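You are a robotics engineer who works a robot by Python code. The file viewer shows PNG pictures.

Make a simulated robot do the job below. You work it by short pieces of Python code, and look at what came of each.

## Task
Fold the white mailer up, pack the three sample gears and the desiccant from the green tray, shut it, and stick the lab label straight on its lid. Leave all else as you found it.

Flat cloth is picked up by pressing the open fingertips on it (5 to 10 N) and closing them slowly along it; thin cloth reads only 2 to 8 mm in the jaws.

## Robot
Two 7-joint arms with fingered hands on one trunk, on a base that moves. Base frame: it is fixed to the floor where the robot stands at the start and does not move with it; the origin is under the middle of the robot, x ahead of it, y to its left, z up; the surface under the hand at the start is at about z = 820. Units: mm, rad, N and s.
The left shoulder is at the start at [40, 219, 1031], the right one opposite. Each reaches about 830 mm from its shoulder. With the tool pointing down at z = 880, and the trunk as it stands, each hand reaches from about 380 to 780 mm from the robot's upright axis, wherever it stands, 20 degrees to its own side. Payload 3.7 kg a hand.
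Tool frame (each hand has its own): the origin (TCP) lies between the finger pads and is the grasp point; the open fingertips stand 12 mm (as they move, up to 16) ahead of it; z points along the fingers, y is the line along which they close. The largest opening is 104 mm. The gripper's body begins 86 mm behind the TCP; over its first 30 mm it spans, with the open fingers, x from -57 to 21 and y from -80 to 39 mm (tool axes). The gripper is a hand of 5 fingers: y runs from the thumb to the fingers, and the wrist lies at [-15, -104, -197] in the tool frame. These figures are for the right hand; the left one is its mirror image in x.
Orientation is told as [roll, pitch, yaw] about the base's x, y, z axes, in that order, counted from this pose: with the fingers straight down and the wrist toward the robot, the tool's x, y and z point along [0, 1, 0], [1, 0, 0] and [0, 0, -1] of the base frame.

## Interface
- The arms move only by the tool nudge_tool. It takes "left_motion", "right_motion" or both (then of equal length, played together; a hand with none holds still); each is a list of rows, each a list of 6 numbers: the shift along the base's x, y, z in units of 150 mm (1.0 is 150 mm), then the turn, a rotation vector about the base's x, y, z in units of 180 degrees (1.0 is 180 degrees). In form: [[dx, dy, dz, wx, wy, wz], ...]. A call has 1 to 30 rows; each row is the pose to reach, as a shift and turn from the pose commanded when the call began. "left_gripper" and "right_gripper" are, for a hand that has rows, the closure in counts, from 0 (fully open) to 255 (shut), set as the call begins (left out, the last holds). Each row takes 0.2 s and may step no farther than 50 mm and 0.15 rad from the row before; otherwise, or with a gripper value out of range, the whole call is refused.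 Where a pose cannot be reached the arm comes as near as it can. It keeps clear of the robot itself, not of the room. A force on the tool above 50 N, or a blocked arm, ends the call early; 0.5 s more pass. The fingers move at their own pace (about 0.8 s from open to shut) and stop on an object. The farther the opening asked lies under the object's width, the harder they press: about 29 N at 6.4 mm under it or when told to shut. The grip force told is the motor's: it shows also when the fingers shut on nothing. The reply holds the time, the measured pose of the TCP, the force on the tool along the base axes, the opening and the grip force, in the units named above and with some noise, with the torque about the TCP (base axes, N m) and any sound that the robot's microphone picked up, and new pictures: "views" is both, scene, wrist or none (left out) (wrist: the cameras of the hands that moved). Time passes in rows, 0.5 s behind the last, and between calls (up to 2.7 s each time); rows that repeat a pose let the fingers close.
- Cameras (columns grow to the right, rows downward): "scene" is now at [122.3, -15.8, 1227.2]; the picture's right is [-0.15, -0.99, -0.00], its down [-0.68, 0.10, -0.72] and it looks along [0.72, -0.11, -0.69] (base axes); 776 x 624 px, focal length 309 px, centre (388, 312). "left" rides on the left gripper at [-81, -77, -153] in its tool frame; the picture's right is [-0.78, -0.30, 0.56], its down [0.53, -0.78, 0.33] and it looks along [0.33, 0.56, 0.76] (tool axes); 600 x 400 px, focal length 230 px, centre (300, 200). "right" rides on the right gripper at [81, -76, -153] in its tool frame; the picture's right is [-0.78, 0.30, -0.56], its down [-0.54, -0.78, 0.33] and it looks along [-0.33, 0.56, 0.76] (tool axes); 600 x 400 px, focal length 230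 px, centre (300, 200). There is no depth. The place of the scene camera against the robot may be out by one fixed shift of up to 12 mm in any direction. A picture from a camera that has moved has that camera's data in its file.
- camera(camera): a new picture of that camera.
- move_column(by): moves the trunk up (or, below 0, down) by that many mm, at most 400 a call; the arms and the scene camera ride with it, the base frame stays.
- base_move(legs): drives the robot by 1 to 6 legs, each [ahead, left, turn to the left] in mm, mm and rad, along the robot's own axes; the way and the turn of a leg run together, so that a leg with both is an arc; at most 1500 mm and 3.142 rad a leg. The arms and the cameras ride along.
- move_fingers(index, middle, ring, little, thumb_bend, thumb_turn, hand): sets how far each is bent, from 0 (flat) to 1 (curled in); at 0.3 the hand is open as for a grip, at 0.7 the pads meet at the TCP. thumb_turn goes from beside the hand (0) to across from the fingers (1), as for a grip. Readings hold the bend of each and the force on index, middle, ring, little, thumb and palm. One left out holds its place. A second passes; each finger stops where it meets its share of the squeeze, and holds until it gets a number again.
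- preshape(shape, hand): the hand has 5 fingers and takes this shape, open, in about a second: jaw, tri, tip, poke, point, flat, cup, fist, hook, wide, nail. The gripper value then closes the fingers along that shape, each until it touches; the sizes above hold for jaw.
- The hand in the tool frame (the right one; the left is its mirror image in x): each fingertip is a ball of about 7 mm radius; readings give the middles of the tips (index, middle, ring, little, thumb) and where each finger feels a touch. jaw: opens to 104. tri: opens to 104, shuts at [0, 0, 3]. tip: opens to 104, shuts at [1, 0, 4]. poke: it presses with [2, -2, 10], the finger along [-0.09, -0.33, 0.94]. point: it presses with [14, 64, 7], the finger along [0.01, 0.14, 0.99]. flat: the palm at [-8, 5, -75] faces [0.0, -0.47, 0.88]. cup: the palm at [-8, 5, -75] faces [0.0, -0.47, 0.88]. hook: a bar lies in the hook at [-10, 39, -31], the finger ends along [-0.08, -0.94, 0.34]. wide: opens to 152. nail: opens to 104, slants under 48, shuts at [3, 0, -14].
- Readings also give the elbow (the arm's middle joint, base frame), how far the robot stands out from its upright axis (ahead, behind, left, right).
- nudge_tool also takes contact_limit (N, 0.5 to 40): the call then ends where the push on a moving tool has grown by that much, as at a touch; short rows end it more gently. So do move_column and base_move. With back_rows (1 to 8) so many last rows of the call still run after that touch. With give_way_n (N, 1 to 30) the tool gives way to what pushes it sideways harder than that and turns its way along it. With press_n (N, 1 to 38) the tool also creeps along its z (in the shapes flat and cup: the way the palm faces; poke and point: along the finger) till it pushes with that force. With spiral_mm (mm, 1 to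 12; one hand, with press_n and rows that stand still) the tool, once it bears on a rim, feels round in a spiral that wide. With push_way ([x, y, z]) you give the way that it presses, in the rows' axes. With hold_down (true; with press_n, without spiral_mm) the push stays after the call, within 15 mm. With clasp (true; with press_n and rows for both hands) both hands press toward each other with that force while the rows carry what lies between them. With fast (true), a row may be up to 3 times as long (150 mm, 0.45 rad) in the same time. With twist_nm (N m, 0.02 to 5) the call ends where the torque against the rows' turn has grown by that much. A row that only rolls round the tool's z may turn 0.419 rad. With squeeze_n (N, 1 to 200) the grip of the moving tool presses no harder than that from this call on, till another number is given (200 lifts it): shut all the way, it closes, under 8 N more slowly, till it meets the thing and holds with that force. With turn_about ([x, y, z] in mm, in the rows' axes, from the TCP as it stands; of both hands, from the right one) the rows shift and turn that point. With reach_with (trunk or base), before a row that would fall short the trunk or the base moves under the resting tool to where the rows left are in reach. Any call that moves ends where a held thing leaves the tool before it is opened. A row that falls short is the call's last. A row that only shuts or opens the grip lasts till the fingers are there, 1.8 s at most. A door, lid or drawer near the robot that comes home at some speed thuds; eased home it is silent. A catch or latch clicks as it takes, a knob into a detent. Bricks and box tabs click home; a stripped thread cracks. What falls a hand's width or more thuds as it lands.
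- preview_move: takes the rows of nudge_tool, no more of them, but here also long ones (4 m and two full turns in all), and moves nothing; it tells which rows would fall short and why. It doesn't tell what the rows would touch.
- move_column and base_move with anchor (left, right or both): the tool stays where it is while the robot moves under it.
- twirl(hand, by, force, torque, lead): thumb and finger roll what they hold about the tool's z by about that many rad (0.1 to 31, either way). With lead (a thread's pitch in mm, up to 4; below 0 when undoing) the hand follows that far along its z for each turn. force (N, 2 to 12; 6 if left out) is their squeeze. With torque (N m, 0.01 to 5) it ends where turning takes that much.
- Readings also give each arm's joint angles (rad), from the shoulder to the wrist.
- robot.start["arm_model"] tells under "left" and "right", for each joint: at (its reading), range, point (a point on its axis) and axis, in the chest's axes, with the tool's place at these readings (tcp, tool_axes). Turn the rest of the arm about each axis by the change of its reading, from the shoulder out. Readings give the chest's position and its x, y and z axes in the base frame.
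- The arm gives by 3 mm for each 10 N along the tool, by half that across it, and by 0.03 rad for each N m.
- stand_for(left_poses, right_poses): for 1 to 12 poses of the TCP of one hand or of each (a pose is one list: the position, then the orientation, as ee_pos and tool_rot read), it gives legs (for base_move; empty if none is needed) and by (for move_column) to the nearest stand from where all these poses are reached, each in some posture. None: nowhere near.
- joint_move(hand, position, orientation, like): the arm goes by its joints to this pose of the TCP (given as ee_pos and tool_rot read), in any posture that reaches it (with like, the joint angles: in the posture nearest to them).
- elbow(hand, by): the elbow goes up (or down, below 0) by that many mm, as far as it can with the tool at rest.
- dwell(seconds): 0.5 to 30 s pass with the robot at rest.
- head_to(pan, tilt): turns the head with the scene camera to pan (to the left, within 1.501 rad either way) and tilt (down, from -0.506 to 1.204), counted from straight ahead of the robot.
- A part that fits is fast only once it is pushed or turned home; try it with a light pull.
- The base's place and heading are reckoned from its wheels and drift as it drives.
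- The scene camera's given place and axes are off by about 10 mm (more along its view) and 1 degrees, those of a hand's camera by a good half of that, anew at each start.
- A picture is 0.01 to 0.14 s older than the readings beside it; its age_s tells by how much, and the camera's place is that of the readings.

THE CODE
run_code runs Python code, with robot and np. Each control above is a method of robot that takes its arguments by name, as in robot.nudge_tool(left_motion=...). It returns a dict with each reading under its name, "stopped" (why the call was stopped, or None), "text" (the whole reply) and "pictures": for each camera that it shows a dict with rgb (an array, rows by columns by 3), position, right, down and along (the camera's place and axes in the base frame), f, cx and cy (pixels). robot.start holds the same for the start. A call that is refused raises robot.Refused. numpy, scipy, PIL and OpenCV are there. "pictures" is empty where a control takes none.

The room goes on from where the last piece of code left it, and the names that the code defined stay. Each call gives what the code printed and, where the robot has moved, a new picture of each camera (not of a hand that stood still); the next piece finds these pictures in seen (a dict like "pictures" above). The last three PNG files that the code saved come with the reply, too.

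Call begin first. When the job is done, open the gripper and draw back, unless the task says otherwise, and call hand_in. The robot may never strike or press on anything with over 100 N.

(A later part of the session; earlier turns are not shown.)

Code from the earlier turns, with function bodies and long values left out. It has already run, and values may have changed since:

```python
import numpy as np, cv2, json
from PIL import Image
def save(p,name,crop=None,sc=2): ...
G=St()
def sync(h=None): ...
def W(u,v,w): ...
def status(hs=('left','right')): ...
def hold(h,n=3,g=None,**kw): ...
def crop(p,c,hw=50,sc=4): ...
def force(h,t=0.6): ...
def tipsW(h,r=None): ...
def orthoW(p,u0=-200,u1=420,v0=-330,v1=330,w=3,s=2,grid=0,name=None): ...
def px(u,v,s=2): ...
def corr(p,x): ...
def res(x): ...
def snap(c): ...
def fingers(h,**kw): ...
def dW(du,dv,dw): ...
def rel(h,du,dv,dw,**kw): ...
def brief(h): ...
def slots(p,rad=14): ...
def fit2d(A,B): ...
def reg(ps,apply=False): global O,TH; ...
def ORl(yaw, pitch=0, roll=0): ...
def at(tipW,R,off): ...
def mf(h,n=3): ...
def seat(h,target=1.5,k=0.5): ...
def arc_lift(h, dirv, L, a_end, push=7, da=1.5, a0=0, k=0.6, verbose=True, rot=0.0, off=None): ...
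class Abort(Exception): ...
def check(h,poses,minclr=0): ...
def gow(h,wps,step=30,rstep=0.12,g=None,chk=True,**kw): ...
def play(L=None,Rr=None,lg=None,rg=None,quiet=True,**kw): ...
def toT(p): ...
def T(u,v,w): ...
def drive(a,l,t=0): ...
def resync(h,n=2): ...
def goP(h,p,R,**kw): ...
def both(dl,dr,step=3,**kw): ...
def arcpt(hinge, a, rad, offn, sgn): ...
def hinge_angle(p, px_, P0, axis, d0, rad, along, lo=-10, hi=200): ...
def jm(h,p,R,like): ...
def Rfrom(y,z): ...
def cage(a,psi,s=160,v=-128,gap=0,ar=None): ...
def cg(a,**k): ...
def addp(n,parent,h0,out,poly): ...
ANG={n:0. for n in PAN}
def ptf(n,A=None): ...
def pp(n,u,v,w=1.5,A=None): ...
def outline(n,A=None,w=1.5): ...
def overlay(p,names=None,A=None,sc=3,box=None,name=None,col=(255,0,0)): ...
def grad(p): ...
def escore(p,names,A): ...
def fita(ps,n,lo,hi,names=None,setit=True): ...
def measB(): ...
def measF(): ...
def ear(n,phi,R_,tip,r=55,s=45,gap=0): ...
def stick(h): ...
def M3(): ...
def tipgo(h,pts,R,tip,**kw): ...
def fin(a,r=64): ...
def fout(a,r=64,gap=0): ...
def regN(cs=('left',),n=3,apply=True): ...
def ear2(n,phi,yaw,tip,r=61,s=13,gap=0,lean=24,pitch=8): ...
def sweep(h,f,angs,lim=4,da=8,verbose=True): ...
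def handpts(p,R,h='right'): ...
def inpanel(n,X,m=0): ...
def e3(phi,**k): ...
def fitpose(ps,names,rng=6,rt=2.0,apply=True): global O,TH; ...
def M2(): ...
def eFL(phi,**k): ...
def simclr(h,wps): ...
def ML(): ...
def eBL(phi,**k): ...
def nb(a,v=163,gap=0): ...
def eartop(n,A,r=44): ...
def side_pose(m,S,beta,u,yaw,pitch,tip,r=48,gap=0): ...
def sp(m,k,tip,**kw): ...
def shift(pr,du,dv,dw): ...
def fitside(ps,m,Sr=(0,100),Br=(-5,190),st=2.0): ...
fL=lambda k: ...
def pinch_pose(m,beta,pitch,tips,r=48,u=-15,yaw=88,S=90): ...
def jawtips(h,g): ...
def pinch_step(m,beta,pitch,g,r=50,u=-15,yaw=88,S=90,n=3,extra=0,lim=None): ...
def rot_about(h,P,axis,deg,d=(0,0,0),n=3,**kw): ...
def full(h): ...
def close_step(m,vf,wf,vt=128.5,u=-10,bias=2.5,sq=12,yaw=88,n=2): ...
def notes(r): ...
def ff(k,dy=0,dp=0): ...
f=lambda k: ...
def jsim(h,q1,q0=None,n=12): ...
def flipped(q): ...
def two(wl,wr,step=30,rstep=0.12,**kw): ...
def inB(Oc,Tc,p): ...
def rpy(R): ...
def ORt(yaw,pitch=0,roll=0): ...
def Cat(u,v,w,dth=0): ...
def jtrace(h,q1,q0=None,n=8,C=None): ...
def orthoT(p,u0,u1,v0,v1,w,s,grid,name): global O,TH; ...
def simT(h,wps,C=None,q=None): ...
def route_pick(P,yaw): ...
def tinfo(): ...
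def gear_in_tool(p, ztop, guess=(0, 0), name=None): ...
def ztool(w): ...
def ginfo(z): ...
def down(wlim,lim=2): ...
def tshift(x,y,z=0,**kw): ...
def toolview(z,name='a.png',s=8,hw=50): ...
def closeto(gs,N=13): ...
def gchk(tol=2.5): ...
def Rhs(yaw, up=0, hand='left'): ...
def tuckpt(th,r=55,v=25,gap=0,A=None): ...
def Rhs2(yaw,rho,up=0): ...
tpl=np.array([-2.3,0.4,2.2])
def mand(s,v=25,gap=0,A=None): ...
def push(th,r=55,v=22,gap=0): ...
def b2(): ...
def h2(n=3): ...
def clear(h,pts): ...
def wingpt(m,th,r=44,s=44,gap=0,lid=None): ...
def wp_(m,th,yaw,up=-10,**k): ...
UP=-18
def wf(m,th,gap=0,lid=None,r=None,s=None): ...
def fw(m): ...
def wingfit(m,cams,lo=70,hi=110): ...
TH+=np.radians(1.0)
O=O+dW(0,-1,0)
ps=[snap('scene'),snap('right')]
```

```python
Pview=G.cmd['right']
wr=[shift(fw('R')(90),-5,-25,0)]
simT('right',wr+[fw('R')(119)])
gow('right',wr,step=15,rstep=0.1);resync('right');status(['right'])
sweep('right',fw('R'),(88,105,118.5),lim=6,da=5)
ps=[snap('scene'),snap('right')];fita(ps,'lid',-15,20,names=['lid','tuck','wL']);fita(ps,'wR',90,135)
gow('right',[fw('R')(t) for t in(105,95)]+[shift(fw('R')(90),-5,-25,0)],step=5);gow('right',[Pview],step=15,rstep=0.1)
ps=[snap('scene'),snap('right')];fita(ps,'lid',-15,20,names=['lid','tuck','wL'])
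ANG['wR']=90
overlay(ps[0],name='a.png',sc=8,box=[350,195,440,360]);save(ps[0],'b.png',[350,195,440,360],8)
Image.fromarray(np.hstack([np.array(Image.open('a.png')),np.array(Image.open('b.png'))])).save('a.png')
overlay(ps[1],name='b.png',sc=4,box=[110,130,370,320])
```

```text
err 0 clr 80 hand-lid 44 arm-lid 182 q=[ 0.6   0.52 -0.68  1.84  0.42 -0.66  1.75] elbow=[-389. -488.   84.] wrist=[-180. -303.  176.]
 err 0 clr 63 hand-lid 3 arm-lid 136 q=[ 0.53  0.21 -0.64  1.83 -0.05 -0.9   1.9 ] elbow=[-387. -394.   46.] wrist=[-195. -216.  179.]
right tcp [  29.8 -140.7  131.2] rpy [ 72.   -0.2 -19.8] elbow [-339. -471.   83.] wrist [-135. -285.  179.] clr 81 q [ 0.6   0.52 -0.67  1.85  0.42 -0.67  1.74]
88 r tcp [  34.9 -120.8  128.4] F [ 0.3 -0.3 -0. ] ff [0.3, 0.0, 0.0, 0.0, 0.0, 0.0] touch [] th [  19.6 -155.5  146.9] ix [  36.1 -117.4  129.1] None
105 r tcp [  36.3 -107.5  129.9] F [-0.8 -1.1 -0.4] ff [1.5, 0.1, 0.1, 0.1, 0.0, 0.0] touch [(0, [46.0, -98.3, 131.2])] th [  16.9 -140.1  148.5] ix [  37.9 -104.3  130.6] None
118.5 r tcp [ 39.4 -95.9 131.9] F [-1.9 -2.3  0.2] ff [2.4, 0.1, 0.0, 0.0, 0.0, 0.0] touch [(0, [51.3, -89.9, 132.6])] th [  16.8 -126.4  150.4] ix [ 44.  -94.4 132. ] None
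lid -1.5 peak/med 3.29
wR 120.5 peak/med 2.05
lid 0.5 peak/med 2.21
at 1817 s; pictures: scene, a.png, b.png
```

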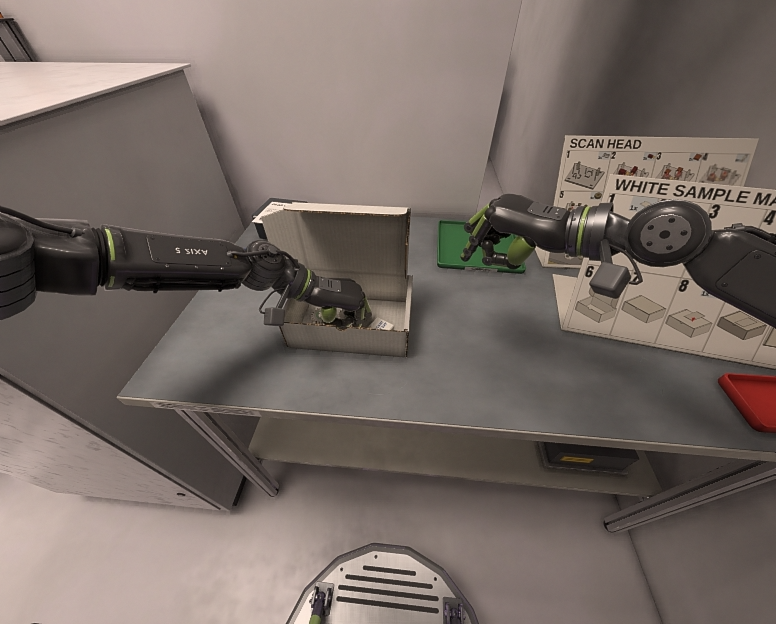

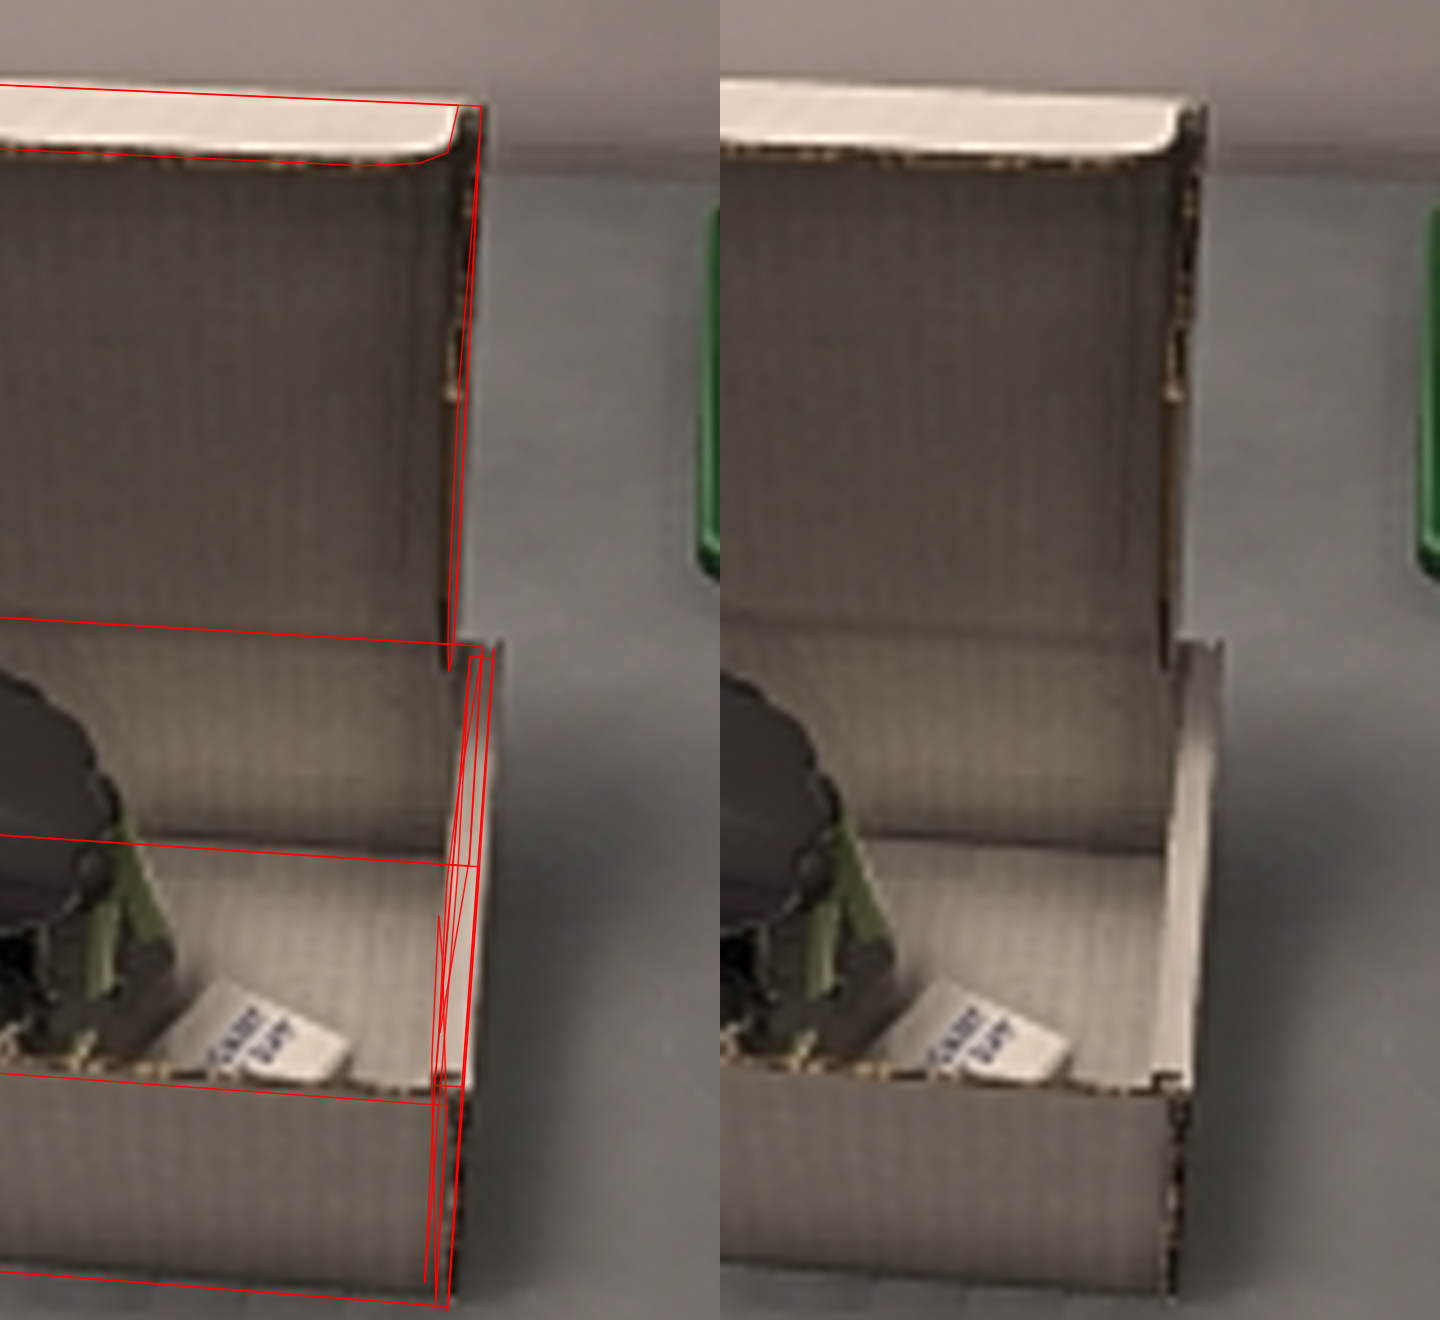

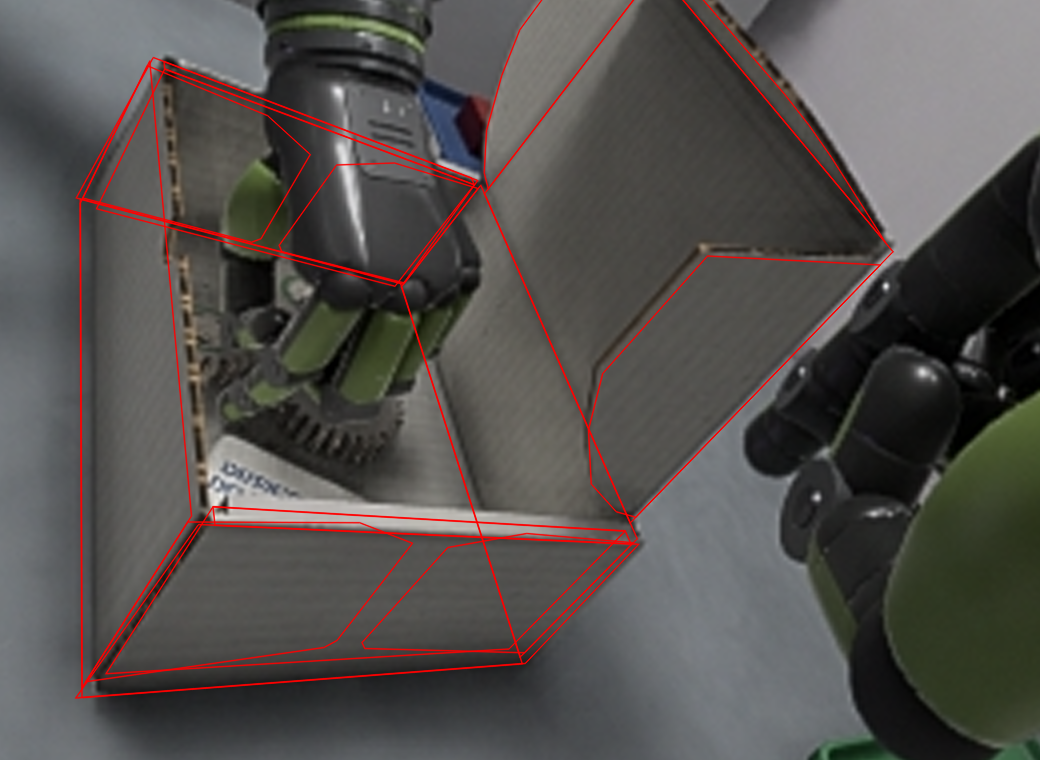

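```python
O=O+dW(2.5,0,0);ANG['wR']=92;ANG['lid']=1.5
sync('left');gow('left',[shift(G.cmd['left'],0,0,25)],step=6);resync('left');brief('left')
gow('left',[(W(-35,0,100),ORl(-75,-12)),(W(-60,60,140),ORl(-72,-20))],step=15);status(['left'])
def wf(m,th,gap=0,lid=None,r=None,s=None):
    return wp_(m,th,np.interp(th,[0,45,90,125],[85,80,68,55]),UP,gap=gap,lid=lid,r=r or np.interp(th,[0,60],[50,46]),s=s or np.interp(th,[0,60],[52,48]))
wl=[(W(-40,170,170),ORl(-72,-20)),shift(wf('L',0,gap=15),-60,60,60),shift(wf('L',0,gap=14),0,45,0)]
simT('left',wl+[wf('L',0,gap=14)]+[wf('L',t) for t in(45,90,122)])
hr=[(W(-60,-60,140),ORl(55,-18)),(W(-35,-15,90),ORl(55,-12)),(W(-27,-10,25),ORl(55,-12))]
simT('right',hr)
```

```text
l tcp [-26.6  -8.5  29.5] F [-0.3 -0.7  0.5] ff [0.0, 0.0, 0.1, 0.0, 0.0, 0.0] touch [] th [-34.8   0.6  69.4] ix [-28.6  -9.4  26.3] None
left tcp [-61.4  58.  141.9] rpy [ -0.2 -19.9 -72. ] elbow [-341.  363.  382.] wrist [-98. 222. 293.] clr 39 q [ 2.01  0.97 -2.22  1.7  -0.35  0.64  1.84]
 err 0 clr 24 hand-lid 19 arm-lid 146 q=[ 2.02  1.06 -2.2   1.4  -0.32  1.01  1.72] elbow=[-397.  370.  369.] wrist=[-113.  316.  320.]
 err 0 clr -10 hand-lid 16 arm-lid 203 q=[ 1.83  1.06 -2.26  1.17  0.33  0.78  2.67] elbow=[-388.  370.  337.] wrist=[-113.  386.  236.]
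 err 0 clr -3 hand-lid 57 arm-lid 183 q=[ 1.54  0.79 -2.17  0.74  0.47  0.93  2.6 ] elbow=[-320.  314.  288.] wrist=[-54. 371. 177.]
 err 0 clr 30 hand-lid 12 arm-lid 144 q=[ 1.57  0.8  -2.15  0.92  0.48  0.76  2.56] elbow=[-322.  317.  297.] wrist=[-55. 326. 176.]
 err 0 clr 28 hand-lid 22 arm-lid 154 q=[ 1.61  1.03 -2.09  1.37  0.54  0.46  2.38] elbow=[-377.  364.  304.] wrist=[-121.  305.  174.]
 err 0 clr 31 hand-lid 3 arm-lid 173 q=[ 1.    1.14 -1.27  1.72  0.75 -0.08  1.94] elbow=[-425.  381.  232.] wrist=[-173.  242.  173.]
 err 0 clr 70 hand-lid 2 arm-lid 165 q=[ 0.55  0.92 -0.68  1.89  0.31 -0.52  2.13] elbow=[-436.  346.  143.] wrist=[-197.  179.  173.]
 err 0 clr 235 hand-lid 11 arm-lid 144 q=[ 1.53  0.57 -1.56  1.87  1.07 -0.69  0.57] elbow=[-281. -491.  296.] wrist=[-183. -215.  295.]
 err 0 clr 209 hand-lid 33 arm-lid 81 q=[ 1.5   0.35 -1.62  1.61  1.12 -0.7   0.5 ] elbow=[-255. -428.  284.] wrist=[-147. -156.  261.]
 err 0 clr 144 hand-lid 45 arm-lid 63 q=[ 1.38  0.31 -1.67  1.51  1.03 -0.6   0.49] elbow=[-256. -415.  247.] wrist=[-139. -151.  196.]
at 1823 s; pictures: scene, left
```

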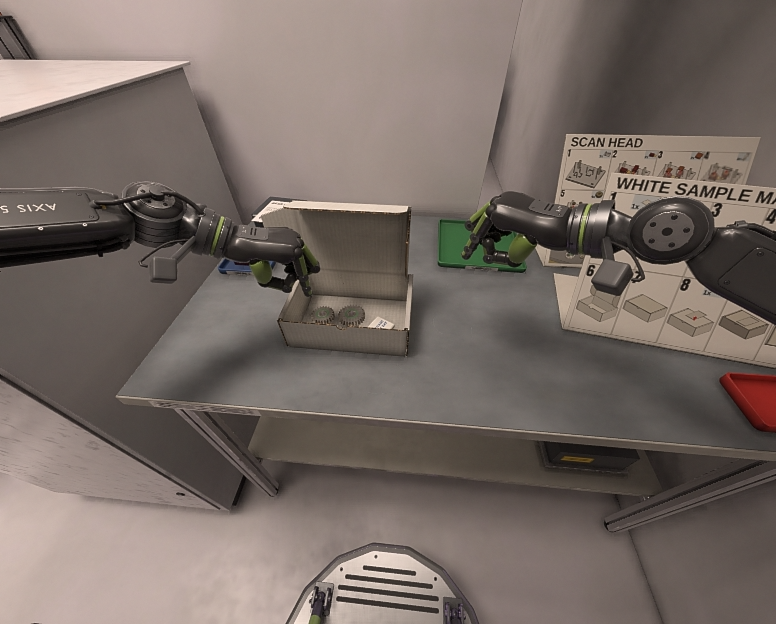

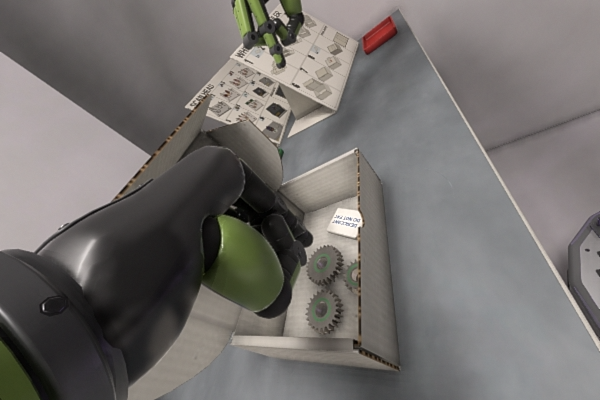

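```python
def wf(m,th,gap=0,lid=None,r=None,s=None):
    return wp_(m,th,np.interp(th,[0,45,90,125],[78,72,62,52]),UP,gap=gap,lid=lid,r=r or np.interp(th,[0,60],[50,46]),s=s or np.interp(th,[0,60],[52,48]))
def lp(p,yaw,up=UP):R_=Rhs(-yaw,up);return at(p,R_,tpl),R_
w1=[lp((-40,90,160),40,-25)]
w2=[lp((20,170,145),45),lp((60,200,135),52),lp((100,195,132),62),wf('L',0,gap=11)]
simT('left',w1+w2+[wf('L',t) for t in(45,90,122)])
gow('left',w1,step=15,rstep=0.08);status(['left'])
simT('left',w2+[wf('L',t) for t in(45,90,122)])
```

```text
err 0 clr 40 hand-lid 27 arm-lid 136 q=[ 1.15  1.14 -1.42  2.33  0.06 -1.18  2.78] elbow=[-416.  381.  248.] wrist=[-290.  117.  229.]
 err 0 clr 63 hand-lid 35 arm-lid 205 q=[ 1.06  1.27 -1.38  1.99 -0.12 -0.6   2.95] elbow=[-453.  398.  256.] wrist=[-229.  220.  190.]
 err 0 clr 37 hand-lid 51 arm-lid 200 q=[ 1.1   1.22 -1.39  1.7  -0.11 -0.24  2.92] elbow=[-438.  392.  253.] wrist=[-179.  274.  180.]
 err 0 clr 27 hand-lid 40 arm-lid 167 q=[ 1.24  1.08 -1.51  1.38 -0.06  0.11  2.87] elbow=[-395.  371.  254.] wrist=[-120.  302.  177.]
 err 0 clr 28 hand-lid 11 arm-lid 145 q=[ 1.3   0.95 -1.56  1.14 -0.1   0.49  2.86] elbow=[-361.  347.  253.] wrist=[-80. 310. 176.]
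 err 0 clr 30 hand-lid 26 arm-lid 158 q=[ 1.21  1.13 -1.51  1.52 -0.06  0.18  2.82] elbow=[-410.  379.  254.] wrist=[-144.  284.  174.]
 err 0 clr 42 hand-lid 3 arm-lid 180 q=[ 1.06  1.16 -1.36  1.8  -0.06 -0.23  2.8 ] elbow=[-425.  383.  239.] wrist=[-188.  224.  173.]
 err 0 clr 55 hand-lid 6 arm-lid 165 q=[ 1.01  1.07 -1.32  1.92 -0.1  -0.58  2.83] elbow=[-409.  370.  222.] wrist=[-203.  167.  173.]
left tcp [-43.7  90.3 159.5] rpy [-65.3   0.2  49.9] elbow [-382.  392.  256.] wrist [-253.  130.  229.] clr 57 q [ 1.2   1.15 -1.47  2.34  0.06 -1.18  2.8 ]
 err 0 clr 64 hand-lid 35 arm-lid 206 q=[ 1.1   1.27 -1.42  1.99 -0.12 -0.59  2.97] elbow=[-453.  397.  258.] wrist=[-229.  220.  190.]
 err 0 clr 37 hand-lid 51 arm-lid 200 q=[ 1.13  1.22 -1.42  1.69 -0.13 -0.23  2.95] elbow=[-438.  391.  254.] wrist=[-179.  274.  180.]
 err 0 clr 28 hand-lid 40 arm-lid 167 q=[ 1.24  1.08 -1.5   1.37 -0.09  0.11  2.9 ] elbow=[-396.  369.  253.] wrist=[-120.  302.  177.]
 err 0 clr 29 hand-lid 11 arm-lid 145 q=[ 1.29  0.95 -1.54  1.13 -0.13  0.49  2.88] elbow=[-362.  345.  250.] wrist=[-80. 310. 176.]
 err 0 clr 31 hand-lid 26 arm-lid 158 q=[ 1.21  1.13 -1.5   1.52 -0.1   0.19  2.85] elbow=[-410.  378.  253.] wrist=[-144.  284.  174.]
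 err 0 clr 43 hand-lid 3 arm-lid 180 q=[ 1.09  1.16 -1.4   1.8  -0.1  -0.23  2.85] elbow=[-425.  382.  242.] wrist=[-188.  224.  173.]
 err 0 clr 54 hand-lid 6 arm-lid 165 q=[ 1.05  1.08 -1.38  1.92 -0.11 -0.57  2.87] elbow=[-408.  370.  227.] wrist=[-203.  167.  173.]
at 1828 s; pictures: scene, left
```

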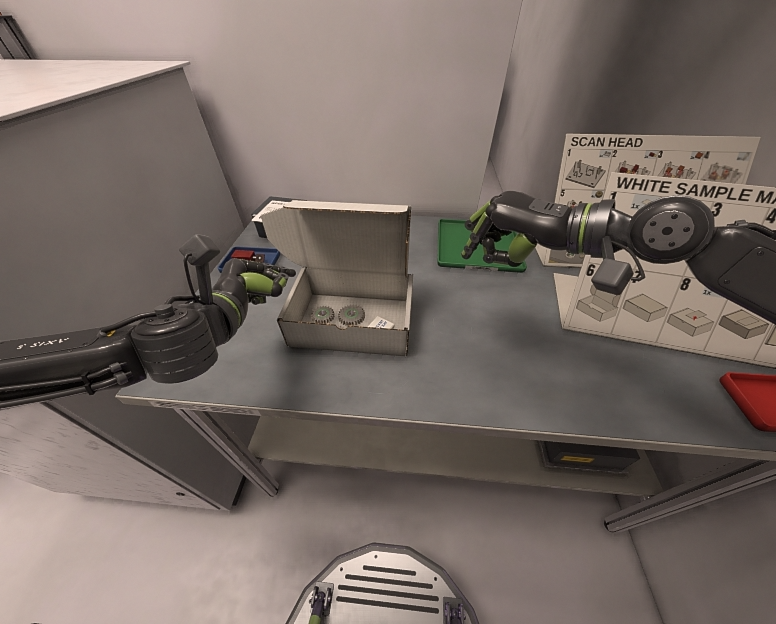

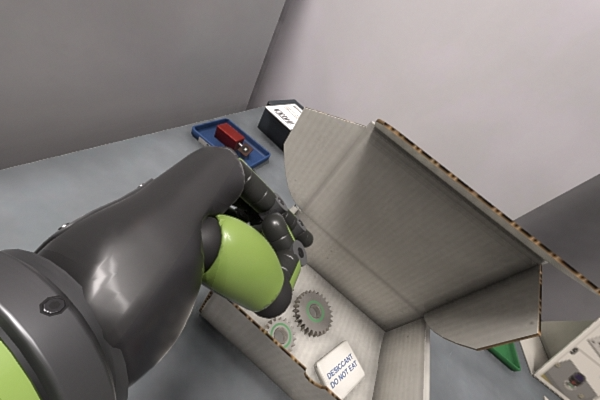

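```python
r=robot.elbow(hand='left',by=-130);G.r=r;notes(r);status(['left'])
simT('left',w2+[wf('L',t) for t in(45,90,122)])
gow('left',w2[:1],step=15,rstep=0.08);status(['left'])
ps=[snap('scene'),snap('right')];overlay(ps[0],name='a.png',sc=5);overlay(ps[1],name='b.png',sc=3)
```

```text
left tcp [-42.6  91.1 160.1] rpy [-65.1   0.1  49.9] elbow [-414.  351.  127.] wrist [-253.  130.  231.] clr 107 q [ 0.44  0.89 -0.56  2.34  0.1  -1.22  2.27]
 err 0 clr 89 hand-lid 35 arm-lid 206 q=[ 0.36  1.04 -0.47  1.98  0.22 -0.61  2.28] elbow=[-479.  370.  157.] wrist=[-229.  220.  190.]
 err 0 clr 49 hand-lid 51 arm-lid 200 q=[ 0.63  1.11 -0.75  1.69  0.57 -0.29  2.04] elbow=[-453.  378.  193.] wrist=[-179.  274.  180.]
 err 0 clr 28 hand-lid 40 arm-lid 167 q=[ 1.55  1.05 -1.98  1.37  1.06  0.2   1.93] elbow=[-381.  365.  295.] wrist=[-120.  302.  177.]
 err 0 clr 33 hand-lid 11 arm-lid 145 q=[ 1.7   0.84 -2.34  1.13  0.81  0.6   2.33] elbow=[-334.  327.  322.] wrist=[-80. 310. 176.]
 err 0 clr 31 hand-lid 26 arm-lid 158 q=[ 1.65  1.08 -2.13  1.51  0.98  0.29  1.97] elbow=[-389.  371.  309.] wrist=[-144.  284.  174.]
 err 0 clr 45 hand-lid 3 arm-lid 180 q=[ 0.56  1.01 -0.69  1.8   0.73 -0.34  1.77] elbow=[-446.  362.  164.] wrist=[-188.  224.  173.]
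 err 0 clr 96 hand-lid 6 arm-lid 165 q=[ 0.41  0.78 -0.47  1.92  0.33 -0.63  1.95] elbow=[-446.  316.  102.] wrist=[-203.  168.  173.]
left tcp [ 16.6 170.1 142.5] rpy [-71.9  -0.1  44.9] elbow [-447.  381.  159.] wrist [-194.  232.  192.] clr 89 q [ 0.36  1.05 -0.47  2.    0.22 -0.62  2.28]
at 1832 s; pictures: scene, left, a.png, b.png
```

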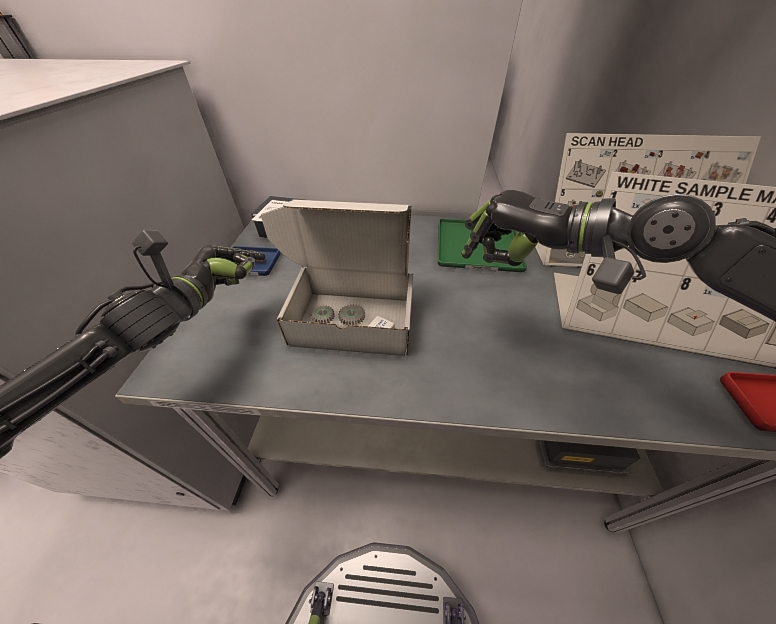

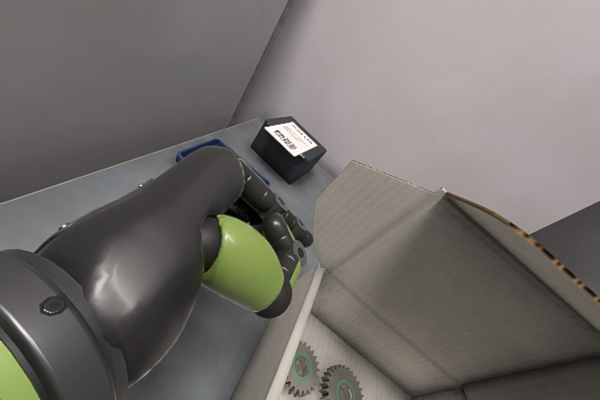

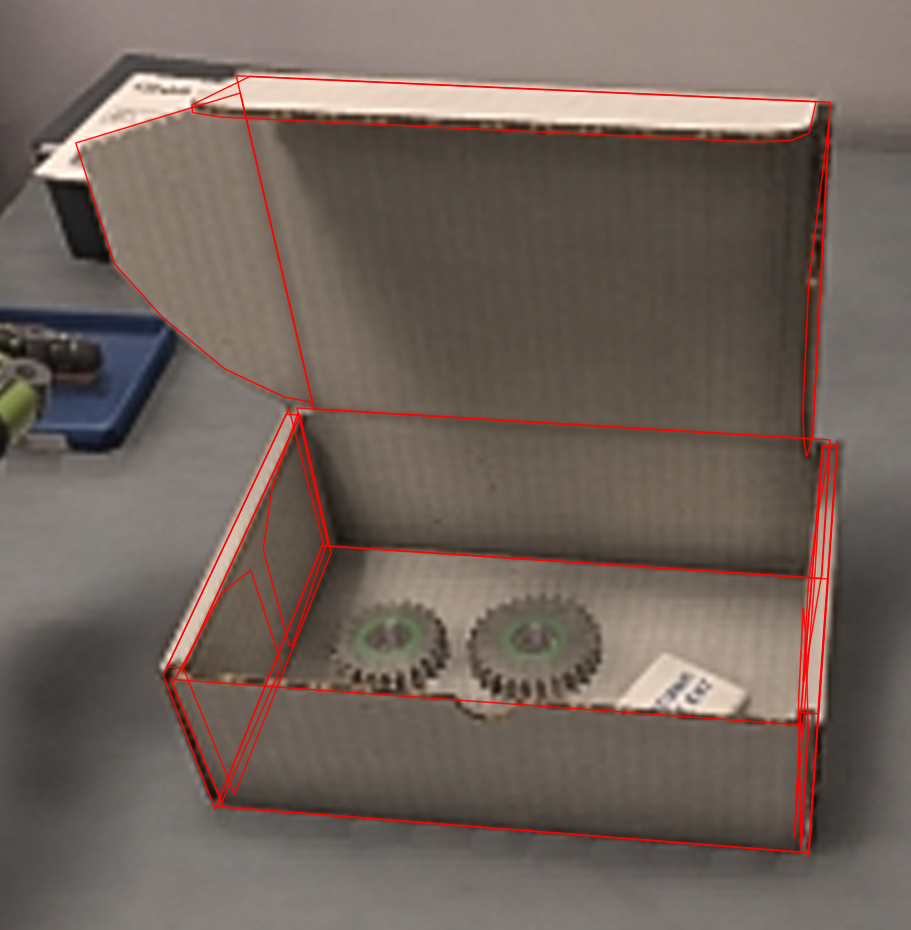

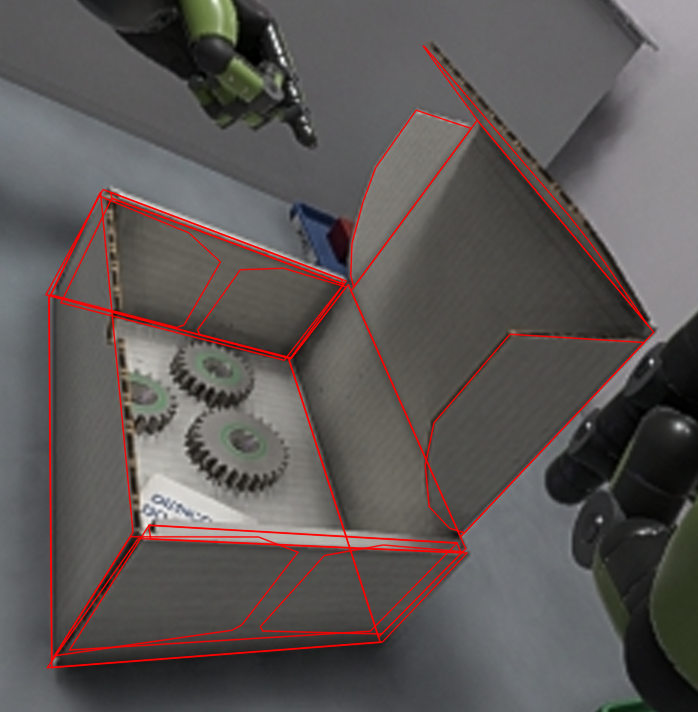

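```python
hr=[(W(-75,-130,170),ORl(55,-22)),(W(-60,-60,135),ORl(55,-18)),(W(-35,-15,90),ORl(55,-12)),(W(-26,-10,25),ORl(55,-12))]
gow('right',hr[:3],step=15,rstep=0.08);resync('right')
gow('right',hr[3:],step=6,contact_limit=3);brief('right')
gow('right',[(W(-26,-10,8),None)],step=2,contact_limit=2,chk=False);brief('right')
hold('right',10,press_n=10,hold_down=True,push_way=[0,0,-1]);brief('right')
for w_ in w2[1:3]:
    gow('left',[w_],step=10,rstep=0.06,contact_limit=3);status(['left'])
resync('left');tpl=np.array(G.r['left_fingertips'][0]);print(tpl)
gow('left',[wf('L',0,gap=10)],step=4,rstep=0.04,contact_limit=2);mf('left');brief('left');status(['left'])
```

```text
r tcp [-26.1  -9.3  24.9] F [-0.4  0.2 -0.2] ff [0.0, 0.1, 0.0, 0.0, 0.0, 0.0] touch [] th [-37.5 -15.5  65.1] ix [-27.7  -7.3  21.6] None
r tcp [-26.3 -10.4  12.2] F [ 1.  -0.   1.5] ff [0.8, 0.0, 0.1, 0.0, 0.1, 0.0] touch [(0, [-26.8, -2.8, 3.2])] th [-37.6 -16.6  52.4] ix [-27.9  -8.4   8.9] stopped in row 9 (right hand): the force on the tool changed by as muc
r tcp [-25.8  -9.9  11.7] F [-0.3 -0.8  8.9] ff [10.3, 0.0, 0.0, 0.0, 0.0, 0.1] touch [(0, [-27.9, -3.3, 2.0])] th [-37.4 -16.4  51.8] ix [-27.7  -8.7   8.4] None
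left tcp [ 56.8 200.2 134.2] rpy [-71.7  -0.2  38.1] elbow [-422.  390.  192.] wrist [-145.  287.  183.] clr 50 q [ 0.62  1.11 -0.73  1.71  0.57 -0.31  2.02]
left tcp [ 96.4 194.7 129.6] rpy [-71.7  -0.1  27.9] elbow [-352.  379.  293.] wrist [-86. 316. 179.] clr 27 q [ 1.54  1.06 -1.95  1.39  1.04  0.18  1.93]
[-2.2 -0.4  3.2]
l tcp [100.6 162.7 132.5] F [-0.2  0.3 -0.2] ff [0.0, 0.1, 0.0, 0.1, 0.8, 0.0] touch [(4, [80.9, 177.5, 145.9])] th [ 90.4 199.  150.4] ix [ 99.9 158.1 135.2] None
left tcp [100.6 162.7 132.5] rpy [-72.2  -0.2  11.9] elbow [-305.  345.  314.] wrist [-43. 330. 179.] clr 38 q [ 1.7   0.87 -2.27  1.14  0.7   0.57  2.4 ]
at 1854 s; pictures: scene, right, left
```

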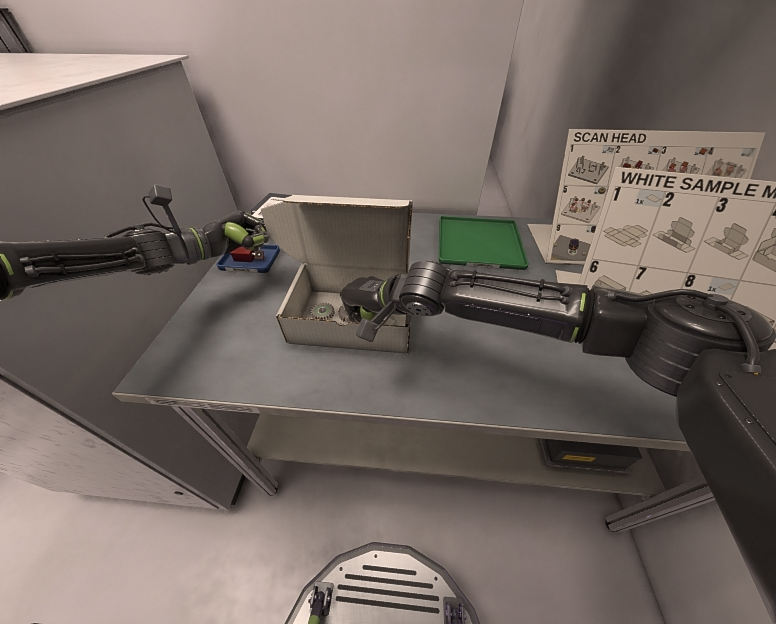

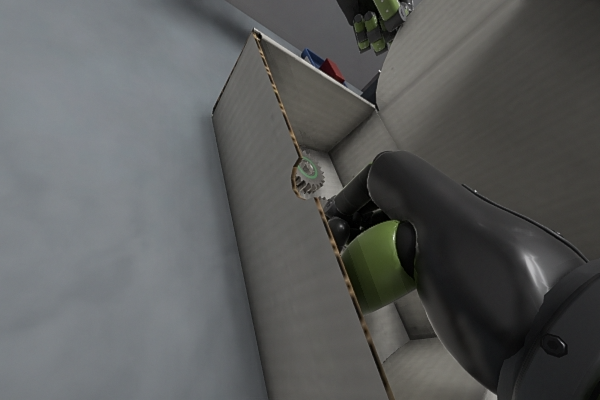

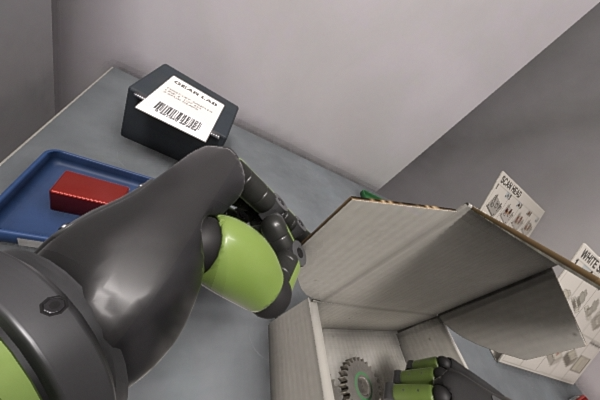

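```python
LID0=ANG['lid']
def fw(m):return lambda th:wf(m,th,lid=LID0+np.interp(th,[0,25,45,70,90,125],[0,10,10,7,2,-4]),r=np.interp(th,[0,30,60],[53,51,47]),s=np.interp(th,[0,30,60],[54,53,49]))
ok=sweep('left',fw('L'),(0,15,30,45,60),lim=6,da=5);status(['left'])
ps=[snap('scene'),snap('left')]
fita(ps,'lid',-10,30,names=['lid','tuck','wR']);fita(ps,'wL',20,80)
overlay(ps[0],name='a.png',sc=3);overlay(ps[1],name='b.png',sc=2,box=[0,0,600,400]);brief('right')
```

```text
0 l tcp [ 89.2 165.1 134.5] F [-0.2 -0.2 -0. ] ff [0.0, 0.1, 0.0, 0.0, 0.0, 0.1] touch [] th [ 79.  201.3 152.5] ix [ 88.5 160.5 137.2] None
15 l tcp [ 69.7 165.9 132.9] F [ 1.7 -0.4  0. ] ff [1.3, 0.1, 0.1, 0.0, 0.0, 0.0] touch [(0, [65.0, 161.0, 134.0])] th [ 58.3 201.8 151. ] ix [ 71.2 162.  133.8] None
30 l tcp [ 53.4 159.6 128.8] F [1.7 1.3 0.5] ff [1.9, 0.0, 0.1, 0.0, 0.0, 0.1] touch [(0, [51.6, 154.8, 128.6])] th [ 40.5 195.  146.7] ix [ 57.2 156.7 129.8] None
45 l tcp [ 43.  154.  126.5] F [1.9 2.3 0.4] ff [2.5, 0.0, 0.0, 0.0, 0.0, 0.0] touch [(0, [39.7, 147.0, 127.5])] th [ 29.1 189.  144.4] ix [ 44.4 151.4 128. ] None
60 l tcp [ 36.8 144.  124. ] F [0.5 2.  1.2] ff [1.8, 0.1, 0.1, 0.0, 0.1, 0.0] touch [(0, [36.5, 136.9, 123.7])] th [ 20.3 177.3 142.3] ix [ 40.1 141.2 124.9] None
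left tcp [ 36.8 144.  124. ] rpy [-72.2  -0.2  21.3] elbow [-385.  397.  266.] wrist [-132.  287.  170.] clr 34 q [ 1.36  1.18 -1.7   1.65  0.98  0.09  1.84]
lid 8.0 peak/med 2.06
wL 54.0 peak/med 2.07
r tcp [-25.4  -9.2  11.1] F [-2.8 -3.3  9.8] ff [9.7, 0.0, 0.0, 0.1, 0.0, 0.1] touch [(0, [-23.3, 0.8, 1.5])] th [-36.9 -15.7  51.2] ix [-25.4  -5.7   8. ] None
at 1869 s; pictures: scene, left, a.png, b.png
```

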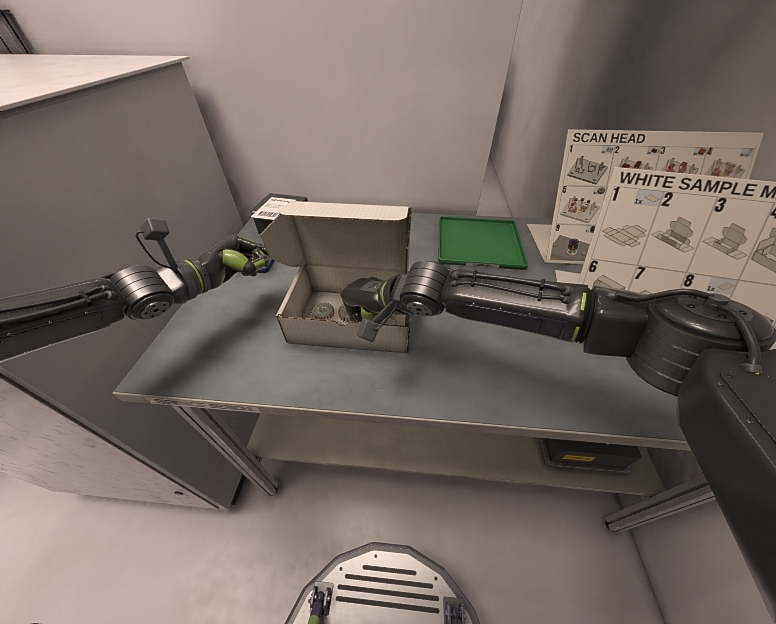

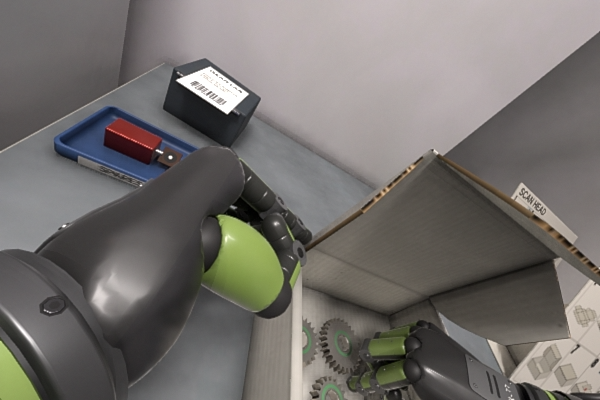

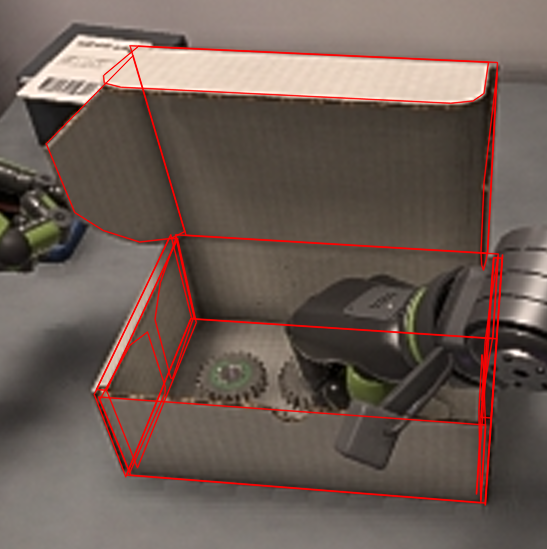

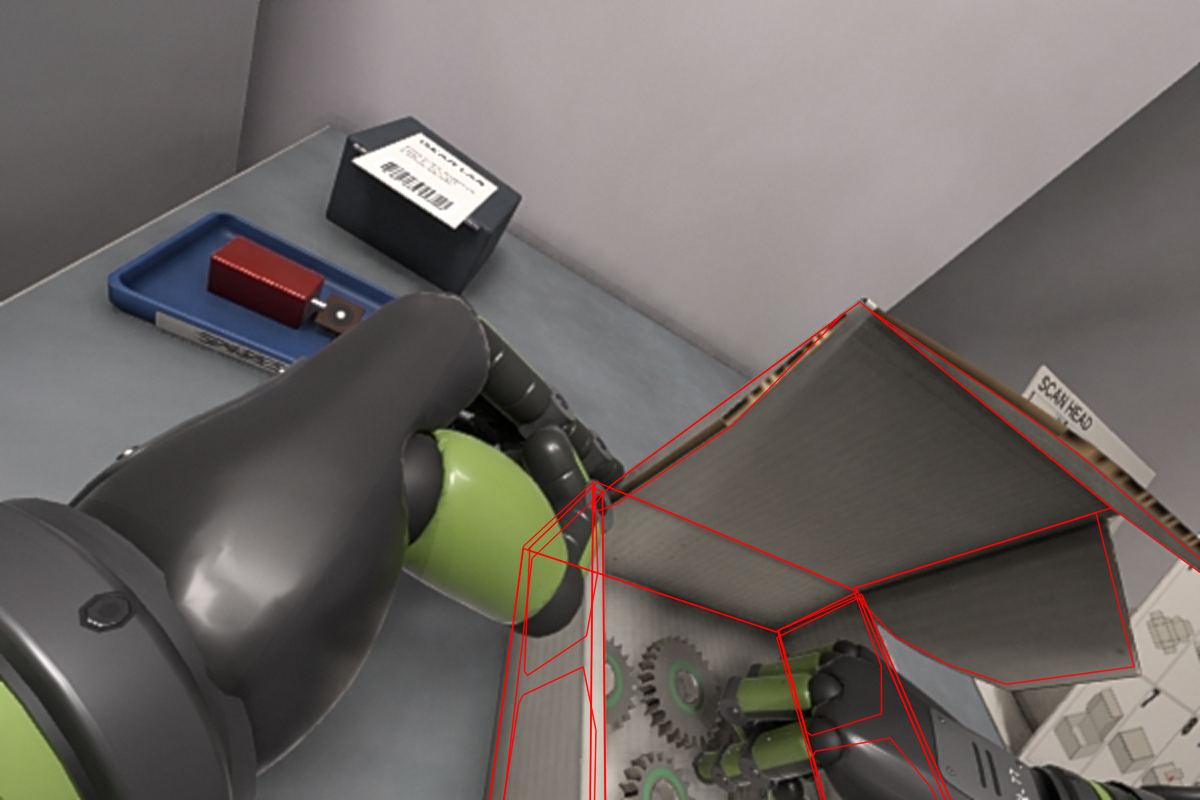

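```python
ok=sweep('left',fw('L'),(75,90,104,116),lim=6,da=5);status(['left'])
ps=[snap('scene'),snap('left')]
fita(ps,'lid',-15,20,names=['lid','tuck','wR']);fita(ps,'wL',90,135)
gow('left',[fw('L')(t) for t in(103,92)]+[shift(fw('L')(90),-15,15,0)],step=5);mf('left');brief('left')
ps=[snap('scene'),snap('left')]
fita(ps,'lid',-15,20,names=['lid','tuck','wR'])
for p in ps:fita([p],'wL',75,105)
ANG['wL']=90
overlay(ps[0],name='a.png',sc=6,box=[260,185,420,355]);overlay(ps[1],name='b.png',sc=3,box=[230,100,600,400]);brief('right')
```

```text
75 l tcp [ 31.9 133.9 124.5] F [0.7 2.5 0.4] ff [2.6, 0.0, 0.0, 0.0, 0.0, 0.0] touch [(0, [34.3, 127.0, 124.7])] th [ 13.7 166.2 142.9] ix [ 36.3 131.9 125.2] None
90 l tcp [ 30.8 121.  129.1] F [ 0.2  2.2 -1.1] ff [1.9, 0.1, 0.0, 0.1, 0.0, 0.0] touch [(0, [35.2, 114.3, 129.5])] th [ 10.5 152.1 147.4] ix [ 35.3 119.3 129.8] None
104 l tcp [ 31.5 111.  130.9] F [ 0.2  2.6 -0.6] ff [2.4, 0.1, 0.1, 0.1, 0.1, 0.0] touch [(0, [40.5, 104.2, 131.5])] th [  9.  140.6 149.2] ix [ 36.  108.3 132.5] None
116 l tcp [ 35.8  99.2 130.6] F [-0.7  2.8  0. ] ff [2.9, 0.1, 0.1, 0.0, 0.0, 0.0] touch [(0, [48.4, 93.4, 132.2])] th [ 11.7 127.4 148.8] ix [ 41.   96.6 131.4] None
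left tcp [ 35.8  99.2 130.6] rpy [-72.2  -0.1  35.7] elbow [-401.  359.  136.] wrist [-163.  196.  179.] clr 89 q [ 0.56  0.93 -0.65  1.92  0.33 -0.57  2.13]
lid -1.5 peak/med 1.82
wL 117.0 peak/med 2.69
l tcp [ 14.6 135.6 127. ] F [-0.2  0.   0.1] ff [0.0, 0.0, 0.0, 0.0, 0.0, 0.1] touch [] th [ -5.7 166.6 145.4] ix [ 17.2 132.6 128.5] None
lid 0.5 peak/med 2.10
wL 79.5 peak/med 2.12
wL 82.0 peak/med 3.28
r tcp [-25.6  -9.3  12.7] F [-1.3 -2.  10.1] ff [10.7, 0.1, 0.0, 0.0, 0.0, 0.0] touch [(0, [-23.8, 1.6, 2.5])] th [-37.1 -15.9  52.8] ix [-24.6  -4.2   9.1] None
at 1882 s; pictures: scene, left, a.png, b.png
```

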